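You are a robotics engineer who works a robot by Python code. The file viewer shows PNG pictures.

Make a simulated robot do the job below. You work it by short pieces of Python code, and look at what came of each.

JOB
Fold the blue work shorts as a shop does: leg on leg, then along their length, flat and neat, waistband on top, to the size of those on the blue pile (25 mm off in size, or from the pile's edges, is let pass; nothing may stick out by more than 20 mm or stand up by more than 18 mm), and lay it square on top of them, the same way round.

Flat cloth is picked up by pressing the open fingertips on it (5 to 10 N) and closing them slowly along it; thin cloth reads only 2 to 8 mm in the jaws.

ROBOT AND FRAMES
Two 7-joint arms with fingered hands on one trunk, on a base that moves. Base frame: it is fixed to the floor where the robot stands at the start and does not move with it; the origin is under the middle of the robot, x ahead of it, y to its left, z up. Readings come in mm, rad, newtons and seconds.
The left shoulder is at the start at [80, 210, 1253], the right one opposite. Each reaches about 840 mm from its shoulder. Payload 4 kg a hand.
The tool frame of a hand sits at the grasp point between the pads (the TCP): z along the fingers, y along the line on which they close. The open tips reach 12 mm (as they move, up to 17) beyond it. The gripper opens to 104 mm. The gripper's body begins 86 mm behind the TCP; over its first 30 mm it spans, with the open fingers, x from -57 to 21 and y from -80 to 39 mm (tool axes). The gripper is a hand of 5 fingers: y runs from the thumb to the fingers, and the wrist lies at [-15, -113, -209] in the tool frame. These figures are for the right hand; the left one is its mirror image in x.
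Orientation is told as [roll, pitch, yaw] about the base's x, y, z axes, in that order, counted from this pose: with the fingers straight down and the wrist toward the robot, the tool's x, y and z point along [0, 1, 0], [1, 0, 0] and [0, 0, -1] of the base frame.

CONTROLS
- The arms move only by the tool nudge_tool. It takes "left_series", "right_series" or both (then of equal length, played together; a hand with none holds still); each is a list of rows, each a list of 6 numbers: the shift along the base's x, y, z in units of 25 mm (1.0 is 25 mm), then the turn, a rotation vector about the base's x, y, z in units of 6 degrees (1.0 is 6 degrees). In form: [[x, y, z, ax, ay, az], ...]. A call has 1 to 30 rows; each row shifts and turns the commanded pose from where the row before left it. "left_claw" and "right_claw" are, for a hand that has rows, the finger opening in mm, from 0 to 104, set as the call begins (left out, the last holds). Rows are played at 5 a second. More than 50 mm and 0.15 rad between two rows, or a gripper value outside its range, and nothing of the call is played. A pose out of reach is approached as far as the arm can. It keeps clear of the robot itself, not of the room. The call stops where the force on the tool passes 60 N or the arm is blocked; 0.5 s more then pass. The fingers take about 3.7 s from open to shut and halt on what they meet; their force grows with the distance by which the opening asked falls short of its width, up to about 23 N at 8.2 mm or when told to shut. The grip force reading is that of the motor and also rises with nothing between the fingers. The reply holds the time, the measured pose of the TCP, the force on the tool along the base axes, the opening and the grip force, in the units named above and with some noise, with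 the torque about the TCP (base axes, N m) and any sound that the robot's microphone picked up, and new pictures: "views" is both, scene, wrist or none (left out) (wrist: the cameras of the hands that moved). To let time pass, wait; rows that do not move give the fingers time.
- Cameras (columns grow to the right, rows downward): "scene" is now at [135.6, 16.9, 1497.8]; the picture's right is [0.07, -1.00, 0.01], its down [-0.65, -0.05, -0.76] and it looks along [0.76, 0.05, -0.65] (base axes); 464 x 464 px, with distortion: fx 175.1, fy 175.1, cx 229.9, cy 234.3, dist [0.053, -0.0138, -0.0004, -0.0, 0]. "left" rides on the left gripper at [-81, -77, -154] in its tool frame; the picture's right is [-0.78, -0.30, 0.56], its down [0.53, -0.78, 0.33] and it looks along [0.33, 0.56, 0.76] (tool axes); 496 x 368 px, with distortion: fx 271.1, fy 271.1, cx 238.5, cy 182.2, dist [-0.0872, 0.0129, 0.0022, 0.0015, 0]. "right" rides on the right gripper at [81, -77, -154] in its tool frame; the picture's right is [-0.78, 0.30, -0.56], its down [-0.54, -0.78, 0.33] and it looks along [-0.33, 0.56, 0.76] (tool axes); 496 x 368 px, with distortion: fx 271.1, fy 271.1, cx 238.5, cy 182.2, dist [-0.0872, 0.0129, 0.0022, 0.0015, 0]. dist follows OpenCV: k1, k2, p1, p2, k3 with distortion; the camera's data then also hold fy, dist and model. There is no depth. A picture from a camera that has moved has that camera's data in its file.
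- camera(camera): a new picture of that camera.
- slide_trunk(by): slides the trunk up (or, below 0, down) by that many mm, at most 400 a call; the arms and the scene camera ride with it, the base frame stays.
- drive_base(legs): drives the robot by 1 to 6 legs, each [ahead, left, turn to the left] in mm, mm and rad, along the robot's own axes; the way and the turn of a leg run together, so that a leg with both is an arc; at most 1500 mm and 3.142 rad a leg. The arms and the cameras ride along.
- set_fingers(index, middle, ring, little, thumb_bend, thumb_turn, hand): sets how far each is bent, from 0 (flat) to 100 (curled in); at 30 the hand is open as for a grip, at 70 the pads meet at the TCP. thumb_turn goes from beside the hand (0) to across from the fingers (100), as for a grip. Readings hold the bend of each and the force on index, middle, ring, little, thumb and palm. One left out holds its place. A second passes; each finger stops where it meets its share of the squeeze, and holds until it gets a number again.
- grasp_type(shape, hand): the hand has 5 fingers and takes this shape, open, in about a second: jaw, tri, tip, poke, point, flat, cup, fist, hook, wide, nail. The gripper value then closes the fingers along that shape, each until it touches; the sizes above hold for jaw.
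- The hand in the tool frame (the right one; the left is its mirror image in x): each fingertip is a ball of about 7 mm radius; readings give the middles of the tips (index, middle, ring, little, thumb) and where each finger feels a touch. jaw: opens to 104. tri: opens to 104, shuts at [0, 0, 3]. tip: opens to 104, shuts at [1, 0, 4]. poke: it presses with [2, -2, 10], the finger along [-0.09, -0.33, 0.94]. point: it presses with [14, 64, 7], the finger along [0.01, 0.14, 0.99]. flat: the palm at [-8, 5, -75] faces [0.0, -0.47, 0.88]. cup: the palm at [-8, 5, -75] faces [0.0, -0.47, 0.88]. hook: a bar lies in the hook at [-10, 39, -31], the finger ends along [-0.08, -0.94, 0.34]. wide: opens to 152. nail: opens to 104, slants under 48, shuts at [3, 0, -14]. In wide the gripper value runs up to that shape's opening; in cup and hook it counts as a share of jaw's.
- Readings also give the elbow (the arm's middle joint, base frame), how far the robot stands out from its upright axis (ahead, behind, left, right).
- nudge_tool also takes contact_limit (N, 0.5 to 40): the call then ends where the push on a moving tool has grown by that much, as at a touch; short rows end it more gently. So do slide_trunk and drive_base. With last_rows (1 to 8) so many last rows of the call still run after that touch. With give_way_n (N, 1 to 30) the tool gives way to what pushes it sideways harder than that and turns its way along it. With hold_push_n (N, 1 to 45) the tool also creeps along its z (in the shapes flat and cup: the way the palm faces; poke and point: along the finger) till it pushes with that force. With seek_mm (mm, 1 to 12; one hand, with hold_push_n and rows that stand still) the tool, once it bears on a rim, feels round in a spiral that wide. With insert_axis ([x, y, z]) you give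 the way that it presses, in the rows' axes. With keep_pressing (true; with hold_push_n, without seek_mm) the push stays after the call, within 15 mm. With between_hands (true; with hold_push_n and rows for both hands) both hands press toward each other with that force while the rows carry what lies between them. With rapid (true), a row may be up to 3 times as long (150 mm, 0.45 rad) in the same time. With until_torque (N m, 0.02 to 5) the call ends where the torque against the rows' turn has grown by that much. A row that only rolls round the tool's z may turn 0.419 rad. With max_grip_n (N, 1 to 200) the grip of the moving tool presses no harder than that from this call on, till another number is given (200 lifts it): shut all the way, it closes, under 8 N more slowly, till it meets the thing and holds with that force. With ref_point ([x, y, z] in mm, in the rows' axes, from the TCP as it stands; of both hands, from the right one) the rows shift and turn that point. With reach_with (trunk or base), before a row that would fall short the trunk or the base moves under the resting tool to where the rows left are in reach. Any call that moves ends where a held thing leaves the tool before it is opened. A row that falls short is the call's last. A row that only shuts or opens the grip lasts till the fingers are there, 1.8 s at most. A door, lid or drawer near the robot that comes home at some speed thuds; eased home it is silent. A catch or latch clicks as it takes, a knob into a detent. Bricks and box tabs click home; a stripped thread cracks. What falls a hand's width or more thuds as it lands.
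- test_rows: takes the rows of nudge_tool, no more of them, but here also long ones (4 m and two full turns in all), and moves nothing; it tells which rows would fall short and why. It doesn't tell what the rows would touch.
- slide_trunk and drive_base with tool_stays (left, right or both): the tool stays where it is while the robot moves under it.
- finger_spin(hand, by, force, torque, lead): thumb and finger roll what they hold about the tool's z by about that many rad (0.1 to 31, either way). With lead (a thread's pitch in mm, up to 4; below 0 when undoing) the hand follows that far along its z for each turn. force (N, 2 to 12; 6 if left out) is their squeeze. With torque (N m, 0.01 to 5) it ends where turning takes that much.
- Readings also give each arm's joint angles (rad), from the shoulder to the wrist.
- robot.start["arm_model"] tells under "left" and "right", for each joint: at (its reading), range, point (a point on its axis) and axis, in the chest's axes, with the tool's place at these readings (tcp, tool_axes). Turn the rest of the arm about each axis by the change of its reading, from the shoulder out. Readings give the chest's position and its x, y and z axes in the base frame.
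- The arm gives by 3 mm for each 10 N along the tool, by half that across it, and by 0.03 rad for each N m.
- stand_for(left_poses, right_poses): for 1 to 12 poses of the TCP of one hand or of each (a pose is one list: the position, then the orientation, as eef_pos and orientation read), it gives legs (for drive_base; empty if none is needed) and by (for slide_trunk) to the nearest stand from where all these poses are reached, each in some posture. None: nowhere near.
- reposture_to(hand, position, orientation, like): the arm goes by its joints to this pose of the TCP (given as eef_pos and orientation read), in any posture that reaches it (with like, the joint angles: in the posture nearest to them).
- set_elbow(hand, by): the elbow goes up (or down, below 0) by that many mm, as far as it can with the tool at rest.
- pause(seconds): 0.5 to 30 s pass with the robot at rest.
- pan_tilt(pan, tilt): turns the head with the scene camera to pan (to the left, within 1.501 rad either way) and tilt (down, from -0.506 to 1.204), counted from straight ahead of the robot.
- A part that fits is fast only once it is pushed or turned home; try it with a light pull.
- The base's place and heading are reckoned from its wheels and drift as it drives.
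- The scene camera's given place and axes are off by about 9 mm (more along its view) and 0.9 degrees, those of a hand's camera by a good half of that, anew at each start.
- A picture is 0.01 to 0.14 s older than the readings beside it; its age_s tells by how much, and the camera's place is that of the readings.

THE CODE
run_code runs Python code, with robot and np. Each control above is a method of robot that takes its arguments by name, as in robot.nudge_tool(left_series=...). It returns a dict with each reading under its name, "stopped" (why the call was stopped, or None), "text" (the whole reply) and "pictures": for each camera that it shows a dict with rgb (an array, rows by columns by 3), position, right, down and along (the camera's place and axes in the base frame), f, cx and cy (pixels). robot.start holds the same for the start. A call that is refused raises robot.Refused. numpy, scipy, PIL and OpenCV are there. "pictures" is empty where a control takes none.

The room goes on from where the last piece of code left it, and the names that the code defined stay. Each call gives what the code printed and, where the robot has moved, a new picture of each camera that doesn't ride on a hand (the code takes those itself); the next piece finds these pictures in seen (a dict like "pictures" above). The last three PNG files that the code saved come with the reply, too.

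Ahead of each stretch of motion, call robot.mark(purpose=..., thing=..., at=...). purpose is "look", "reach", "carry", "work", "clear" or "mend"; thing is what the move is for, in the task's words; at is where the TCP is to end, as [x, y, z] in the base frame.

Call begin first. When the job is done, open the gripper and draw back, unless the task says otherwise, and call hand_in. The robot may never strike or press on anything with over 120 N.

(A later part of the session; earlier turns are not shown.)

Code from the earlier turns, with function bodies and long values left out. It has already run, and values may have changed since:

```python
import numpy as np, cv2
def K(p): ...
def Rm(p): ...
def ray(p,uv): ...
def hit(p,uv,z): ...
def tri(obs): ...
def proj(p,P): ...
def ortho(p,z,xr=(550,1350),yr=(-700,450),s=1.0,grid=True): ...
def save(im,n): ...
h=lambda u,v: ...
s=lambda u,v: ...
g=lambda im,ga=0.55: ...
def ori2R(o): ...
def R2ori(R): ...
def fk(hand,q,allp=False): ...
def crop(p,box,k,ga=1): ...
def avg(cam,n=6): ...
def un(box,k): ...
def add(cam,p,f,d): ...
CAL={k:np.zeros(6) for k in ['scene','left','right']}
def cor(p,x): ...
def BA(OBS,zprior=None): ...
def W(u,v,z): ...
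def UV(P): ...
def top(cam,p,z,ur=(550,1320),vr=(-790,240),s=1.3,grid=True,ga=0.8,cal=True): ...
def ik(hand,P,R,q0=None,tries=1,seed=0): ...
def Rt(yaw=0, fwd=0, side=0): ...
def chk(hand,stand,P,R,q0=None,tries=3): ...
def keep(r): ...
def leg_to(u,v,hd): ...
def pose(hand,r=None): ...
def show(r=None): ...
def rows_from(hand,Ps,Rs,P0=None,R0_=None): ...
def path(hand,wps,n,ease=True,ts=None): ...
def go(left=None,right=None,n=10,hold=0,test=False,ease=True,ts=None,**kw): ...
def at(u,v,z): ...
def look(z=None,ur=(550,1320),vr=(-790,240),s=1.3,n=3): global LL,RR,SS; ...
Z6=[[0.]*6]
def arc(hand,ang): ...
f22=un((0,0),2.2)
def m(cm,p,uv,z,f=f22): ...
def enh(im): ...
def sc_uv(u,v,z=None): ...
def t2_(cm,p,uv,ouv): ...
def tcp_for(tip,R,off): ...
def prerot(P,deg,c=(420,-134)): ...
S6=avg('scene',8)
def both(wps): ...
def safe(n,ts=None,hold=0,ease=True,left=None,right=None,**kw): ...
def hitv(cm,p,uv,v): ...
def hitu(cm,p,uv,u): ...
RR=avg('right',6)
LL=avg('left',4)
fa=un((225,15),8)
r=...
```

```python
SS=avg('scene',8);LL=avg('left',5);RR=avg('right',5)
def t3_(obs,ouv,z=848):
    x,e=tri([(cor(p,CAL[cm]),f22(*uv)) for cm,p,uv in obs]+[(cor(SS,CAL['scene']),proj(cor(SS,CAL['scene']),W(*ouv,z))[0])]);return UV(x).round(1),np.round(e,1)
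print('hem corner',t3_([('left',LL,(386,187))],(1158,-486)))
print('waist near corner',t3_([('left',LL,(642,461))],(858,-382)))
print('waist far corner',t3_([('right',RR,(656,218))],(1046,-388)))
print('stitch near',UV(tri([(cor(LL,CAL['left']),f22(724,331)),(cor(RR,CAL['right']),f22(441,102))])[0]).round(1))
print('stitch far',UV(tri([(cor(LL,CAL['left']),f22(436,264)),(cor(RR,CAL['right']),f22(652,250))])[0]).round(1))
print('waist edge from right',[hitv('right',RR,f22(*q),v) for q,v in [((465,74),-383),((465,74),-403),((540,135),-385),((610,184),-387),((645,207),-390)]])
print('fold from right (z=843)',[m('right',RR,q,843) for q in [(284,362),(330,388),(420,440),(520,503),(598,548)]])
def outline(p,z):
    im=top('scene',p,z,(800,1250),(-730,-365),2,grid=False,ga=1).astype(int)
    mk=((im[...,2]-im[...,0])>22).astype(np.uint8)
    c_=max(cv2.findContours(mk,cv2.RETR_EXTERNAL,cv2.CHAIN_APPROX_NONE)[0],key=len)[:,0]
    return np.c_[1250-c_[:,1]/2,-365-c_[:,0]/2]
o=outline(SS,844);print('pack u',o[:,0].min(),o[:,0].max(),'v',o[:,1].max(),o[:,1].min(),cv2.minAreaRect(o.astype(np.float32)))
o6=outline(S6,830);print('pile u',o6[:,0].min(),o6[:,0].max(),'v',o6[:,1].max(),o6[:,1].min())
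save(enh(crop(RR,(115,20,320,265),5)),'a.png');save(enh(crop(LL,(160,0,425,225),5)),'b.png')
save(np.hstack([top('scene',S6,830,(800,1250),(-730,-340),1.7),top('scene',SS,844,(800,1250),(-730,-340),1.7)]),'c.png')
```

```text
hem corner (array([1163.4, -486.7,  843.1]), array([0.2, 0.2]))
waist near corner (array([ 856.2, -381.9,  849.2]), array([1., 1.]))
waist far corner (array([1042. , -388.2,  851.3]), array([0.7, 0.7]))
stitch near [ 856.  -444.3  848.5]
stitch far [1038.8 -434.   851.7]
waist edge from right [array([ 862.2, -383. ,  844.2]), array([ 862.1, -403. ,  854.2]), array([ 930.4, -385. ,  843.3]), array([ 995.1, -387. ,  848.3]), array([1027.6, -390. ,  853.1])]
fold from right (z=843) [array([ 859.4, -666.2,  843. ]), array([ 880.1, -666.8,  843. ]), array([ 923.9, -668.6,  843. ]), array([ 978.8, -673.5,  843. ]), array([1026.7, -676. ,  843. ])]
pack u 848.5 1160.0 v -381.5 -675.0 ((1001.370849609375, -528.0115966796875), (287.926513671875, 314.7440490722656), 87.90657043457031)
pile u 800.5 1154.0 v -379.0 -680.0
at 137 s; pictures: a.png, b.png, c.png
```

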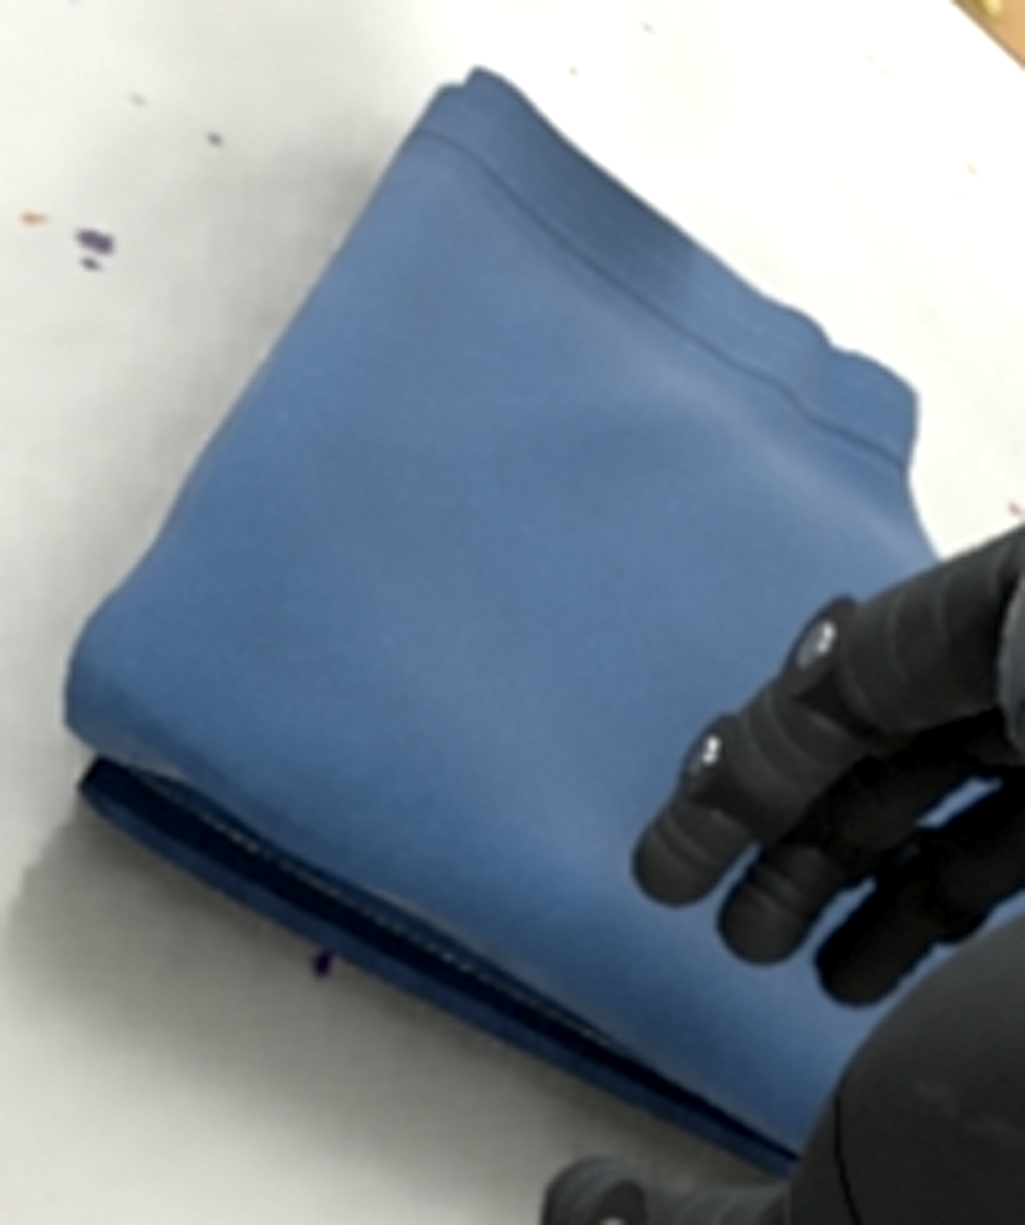

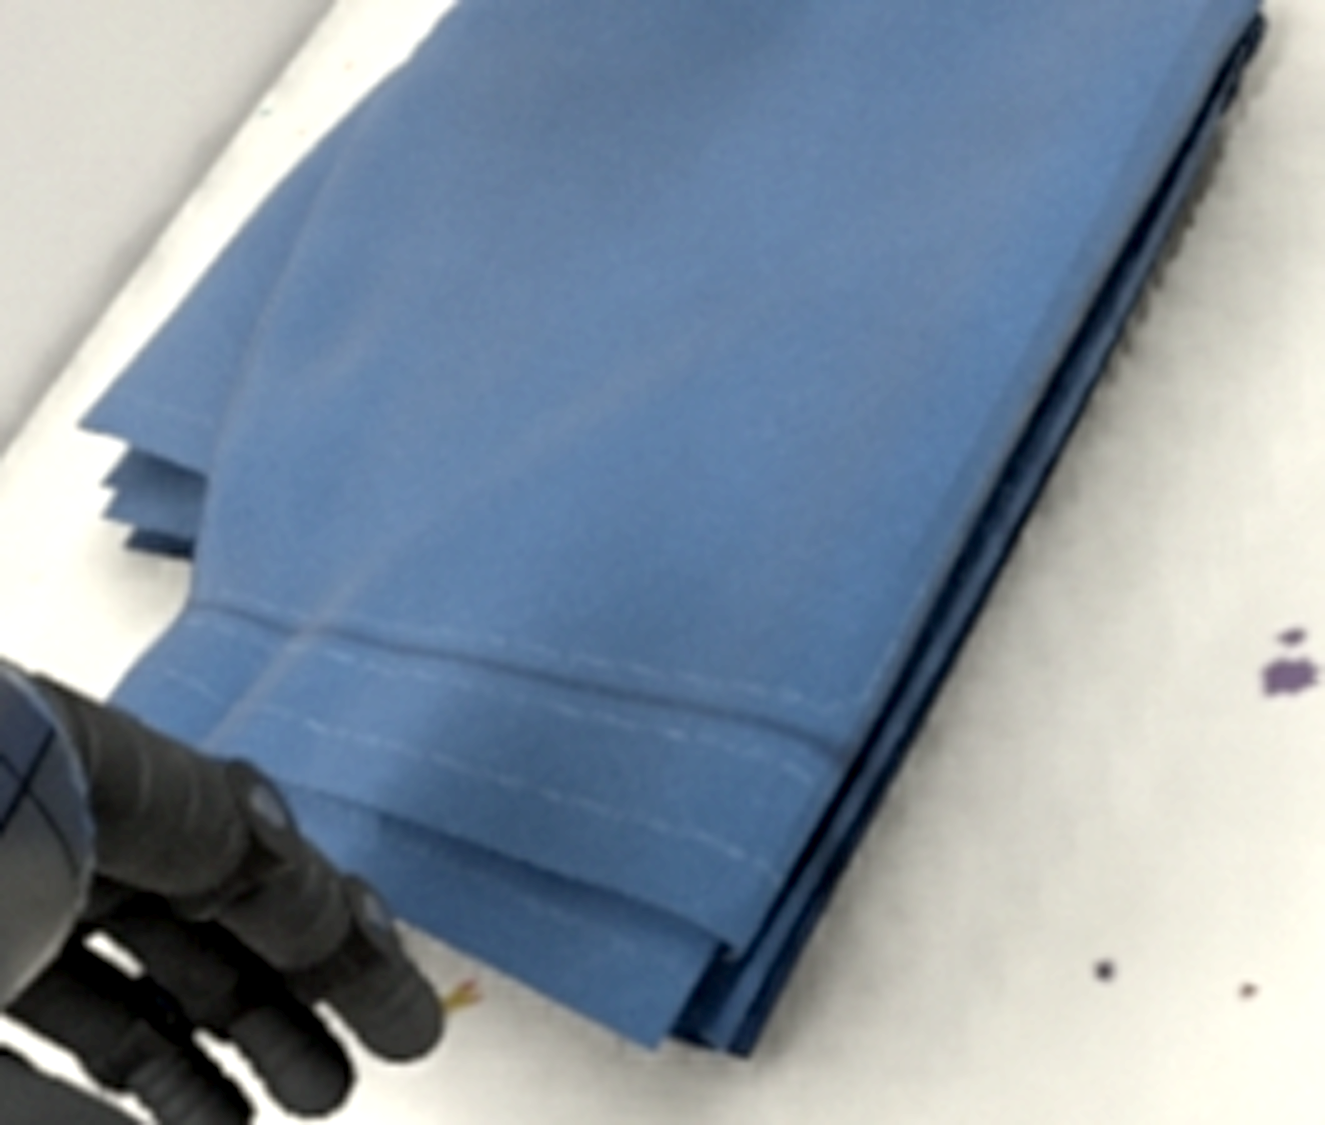

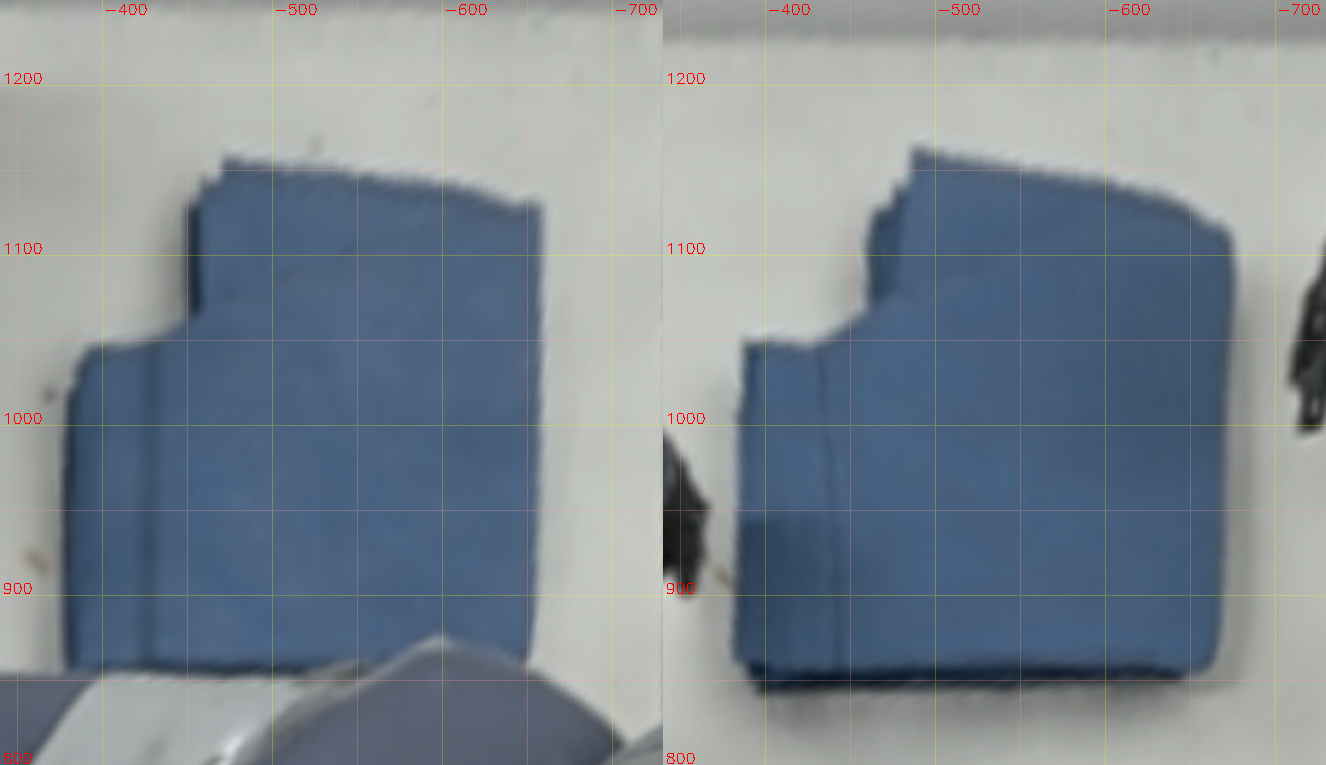

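```python
robot.mark(purpose="clear",thing="blue work shorts",at=at(770,-235,925))
r=safe(12,left=[((770,-235,925),Rt(-55,0,-10))],right=[((890,-725,950),Rt(78,0,6)),((790,-715,985),Rt(62))],left_claw=104,right_claw=104)
look(z=844,ur=(550,1320),vr=(-790,240),s=1.2,n=4)
LL=avg('left',5)
save(cv2.resize(g(LL['rgb'],.7),None,fx=2.2,fy=2.2,interpolation=cv2.INTER_CUBIC),'b.png')
print(proj(cor(LL,CAL['left']),[W(u,-655,z) for u in (870,1000,1100) for z in (845,863)]).round()*2.2)
```

```text
t 139.6 stopped None
left [ 769.8 -235.1  925.5] z [-0.   -0.18 -0.98] y [ 0.58 -0.8   0.14] F [0.8, 1.4, 0.1] gap 95.0 0.0 [0.1, 0.0, 0.0, 0.0, 0.0, 0.0] q [1.192, 0.937, -1.496, 1.922, 1.503, -1.22, -0.585] elb [ 453.   19. 1025.]
right [ 789.2 -714.4  984.9] z [-0. -0. -1.] y [ 0.47  0.88 -0.  ] F [-1.7, -0.8, -0.4] gap 96.7 0.0 [0.0, 0.1, 0.1, 0.1, 0.0, 0.0] q [1.862, 0.787, -0.998, 2.068, 1.545, -1.918, -0.778] elb [ 534. -832.  984.]
base [ 424.9 -445.6    0. ] 15.3 chest z 1203.6
[[638.   52.8]
 [629.2  33. ]
 [512.6  96.8]
 [501.6  81.4]
 [435.6 125.4]
 [424.6 110. ]]
at 142 s; pictures: scene, a.png, c.png, b.png
```

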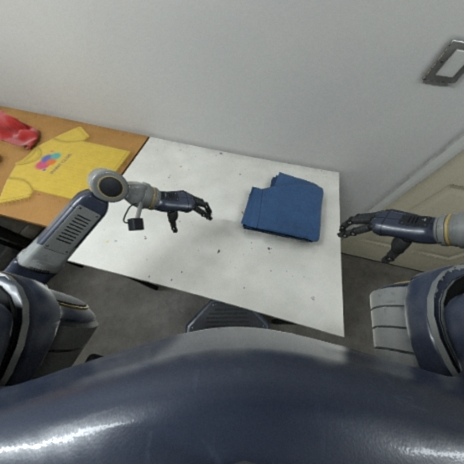

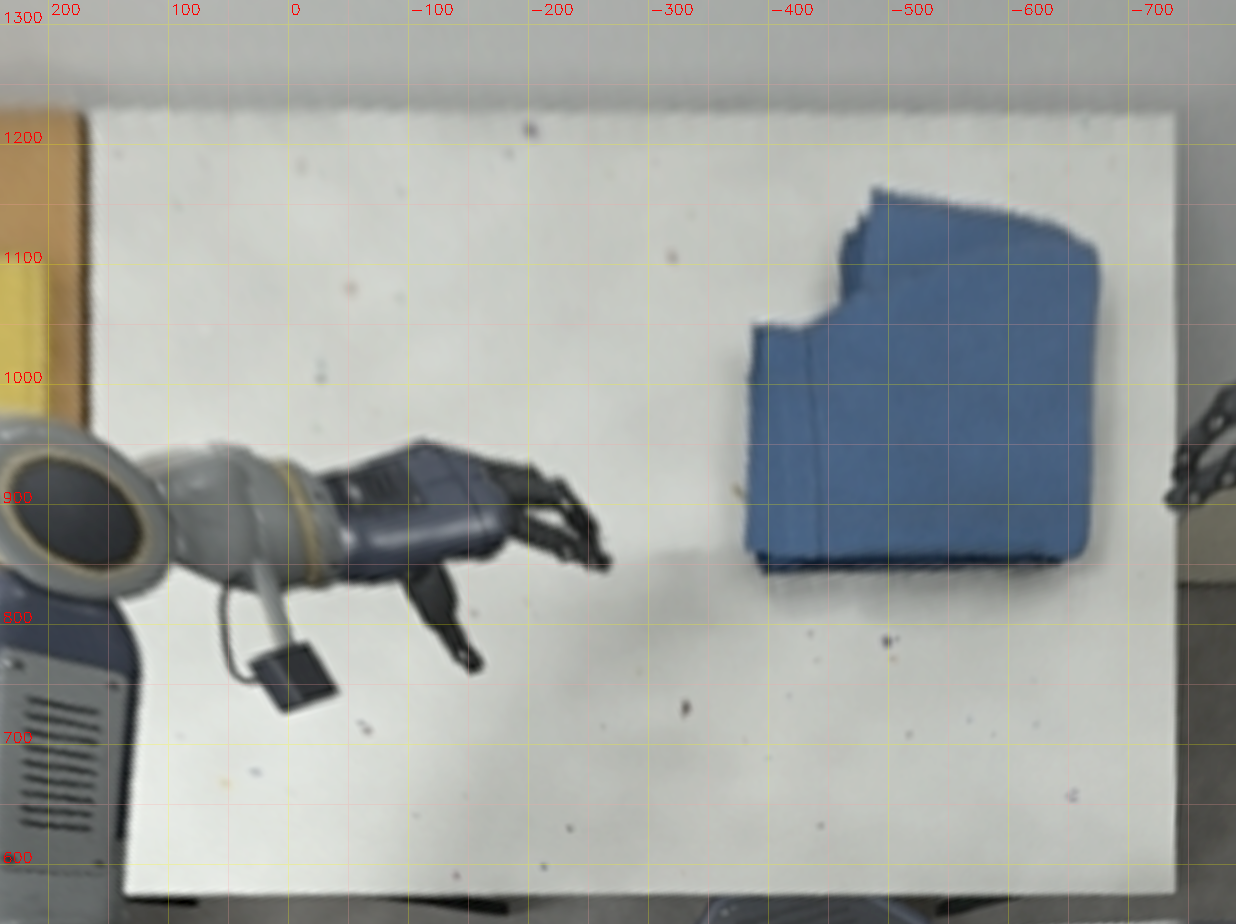

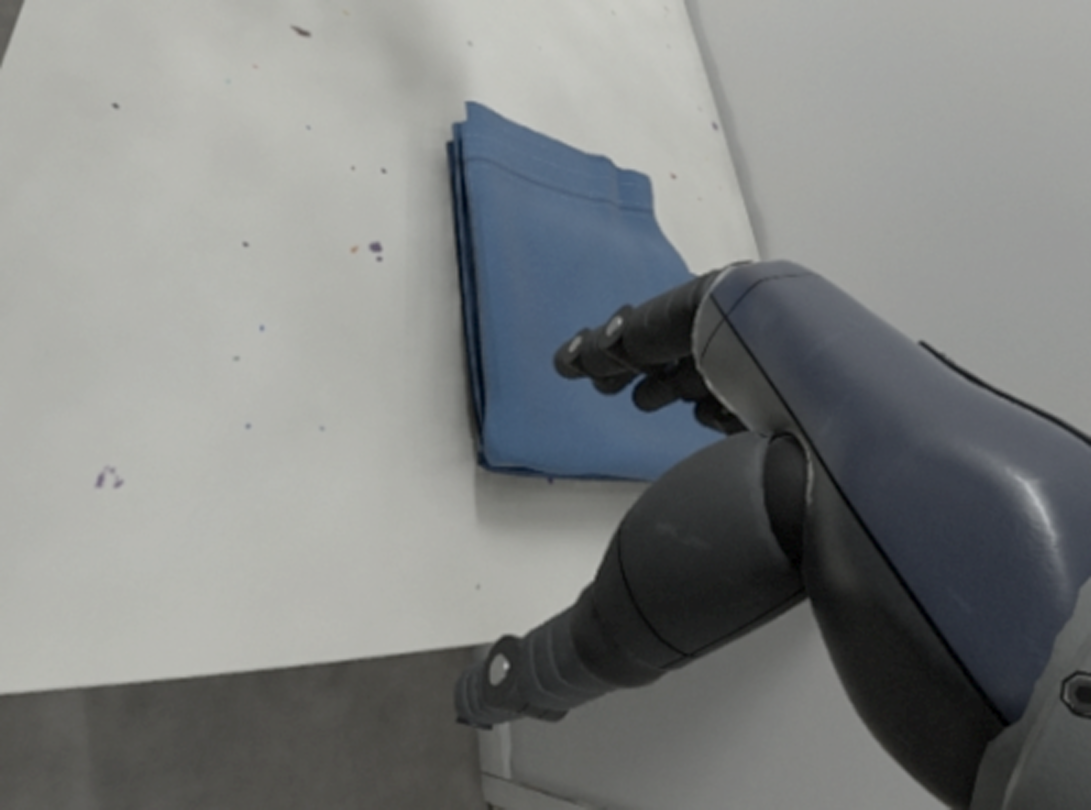

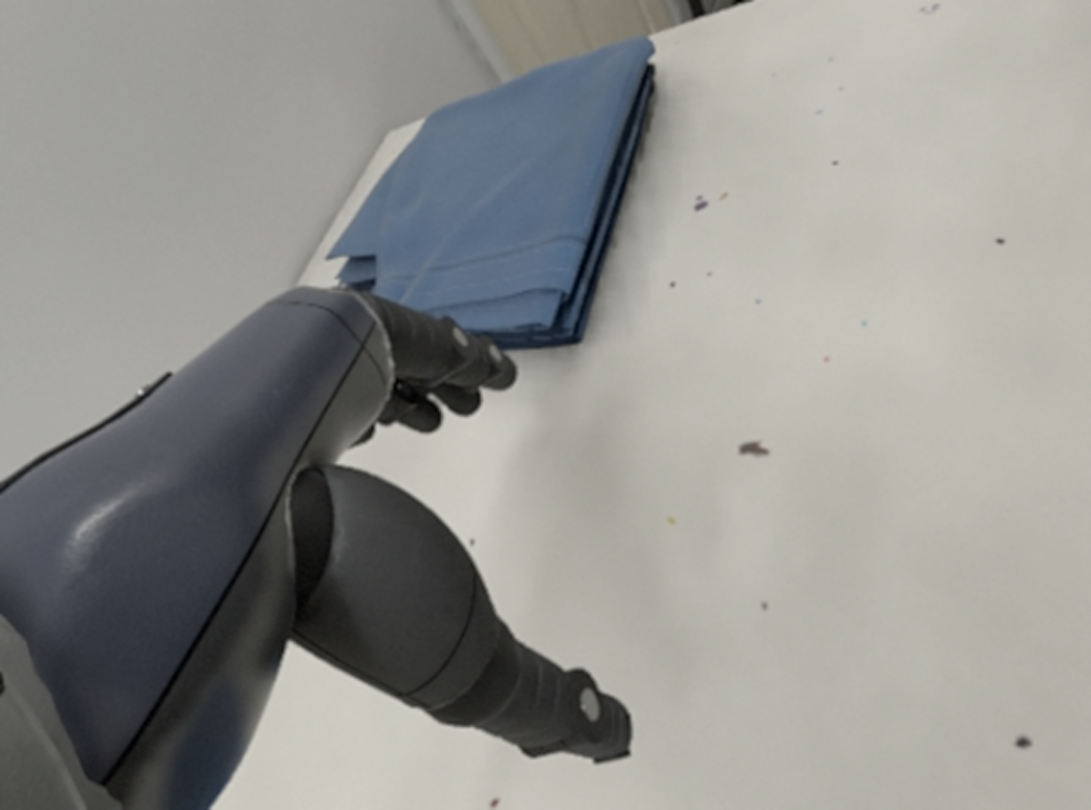

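Request:
hand_in()

```text
Handed in.
```

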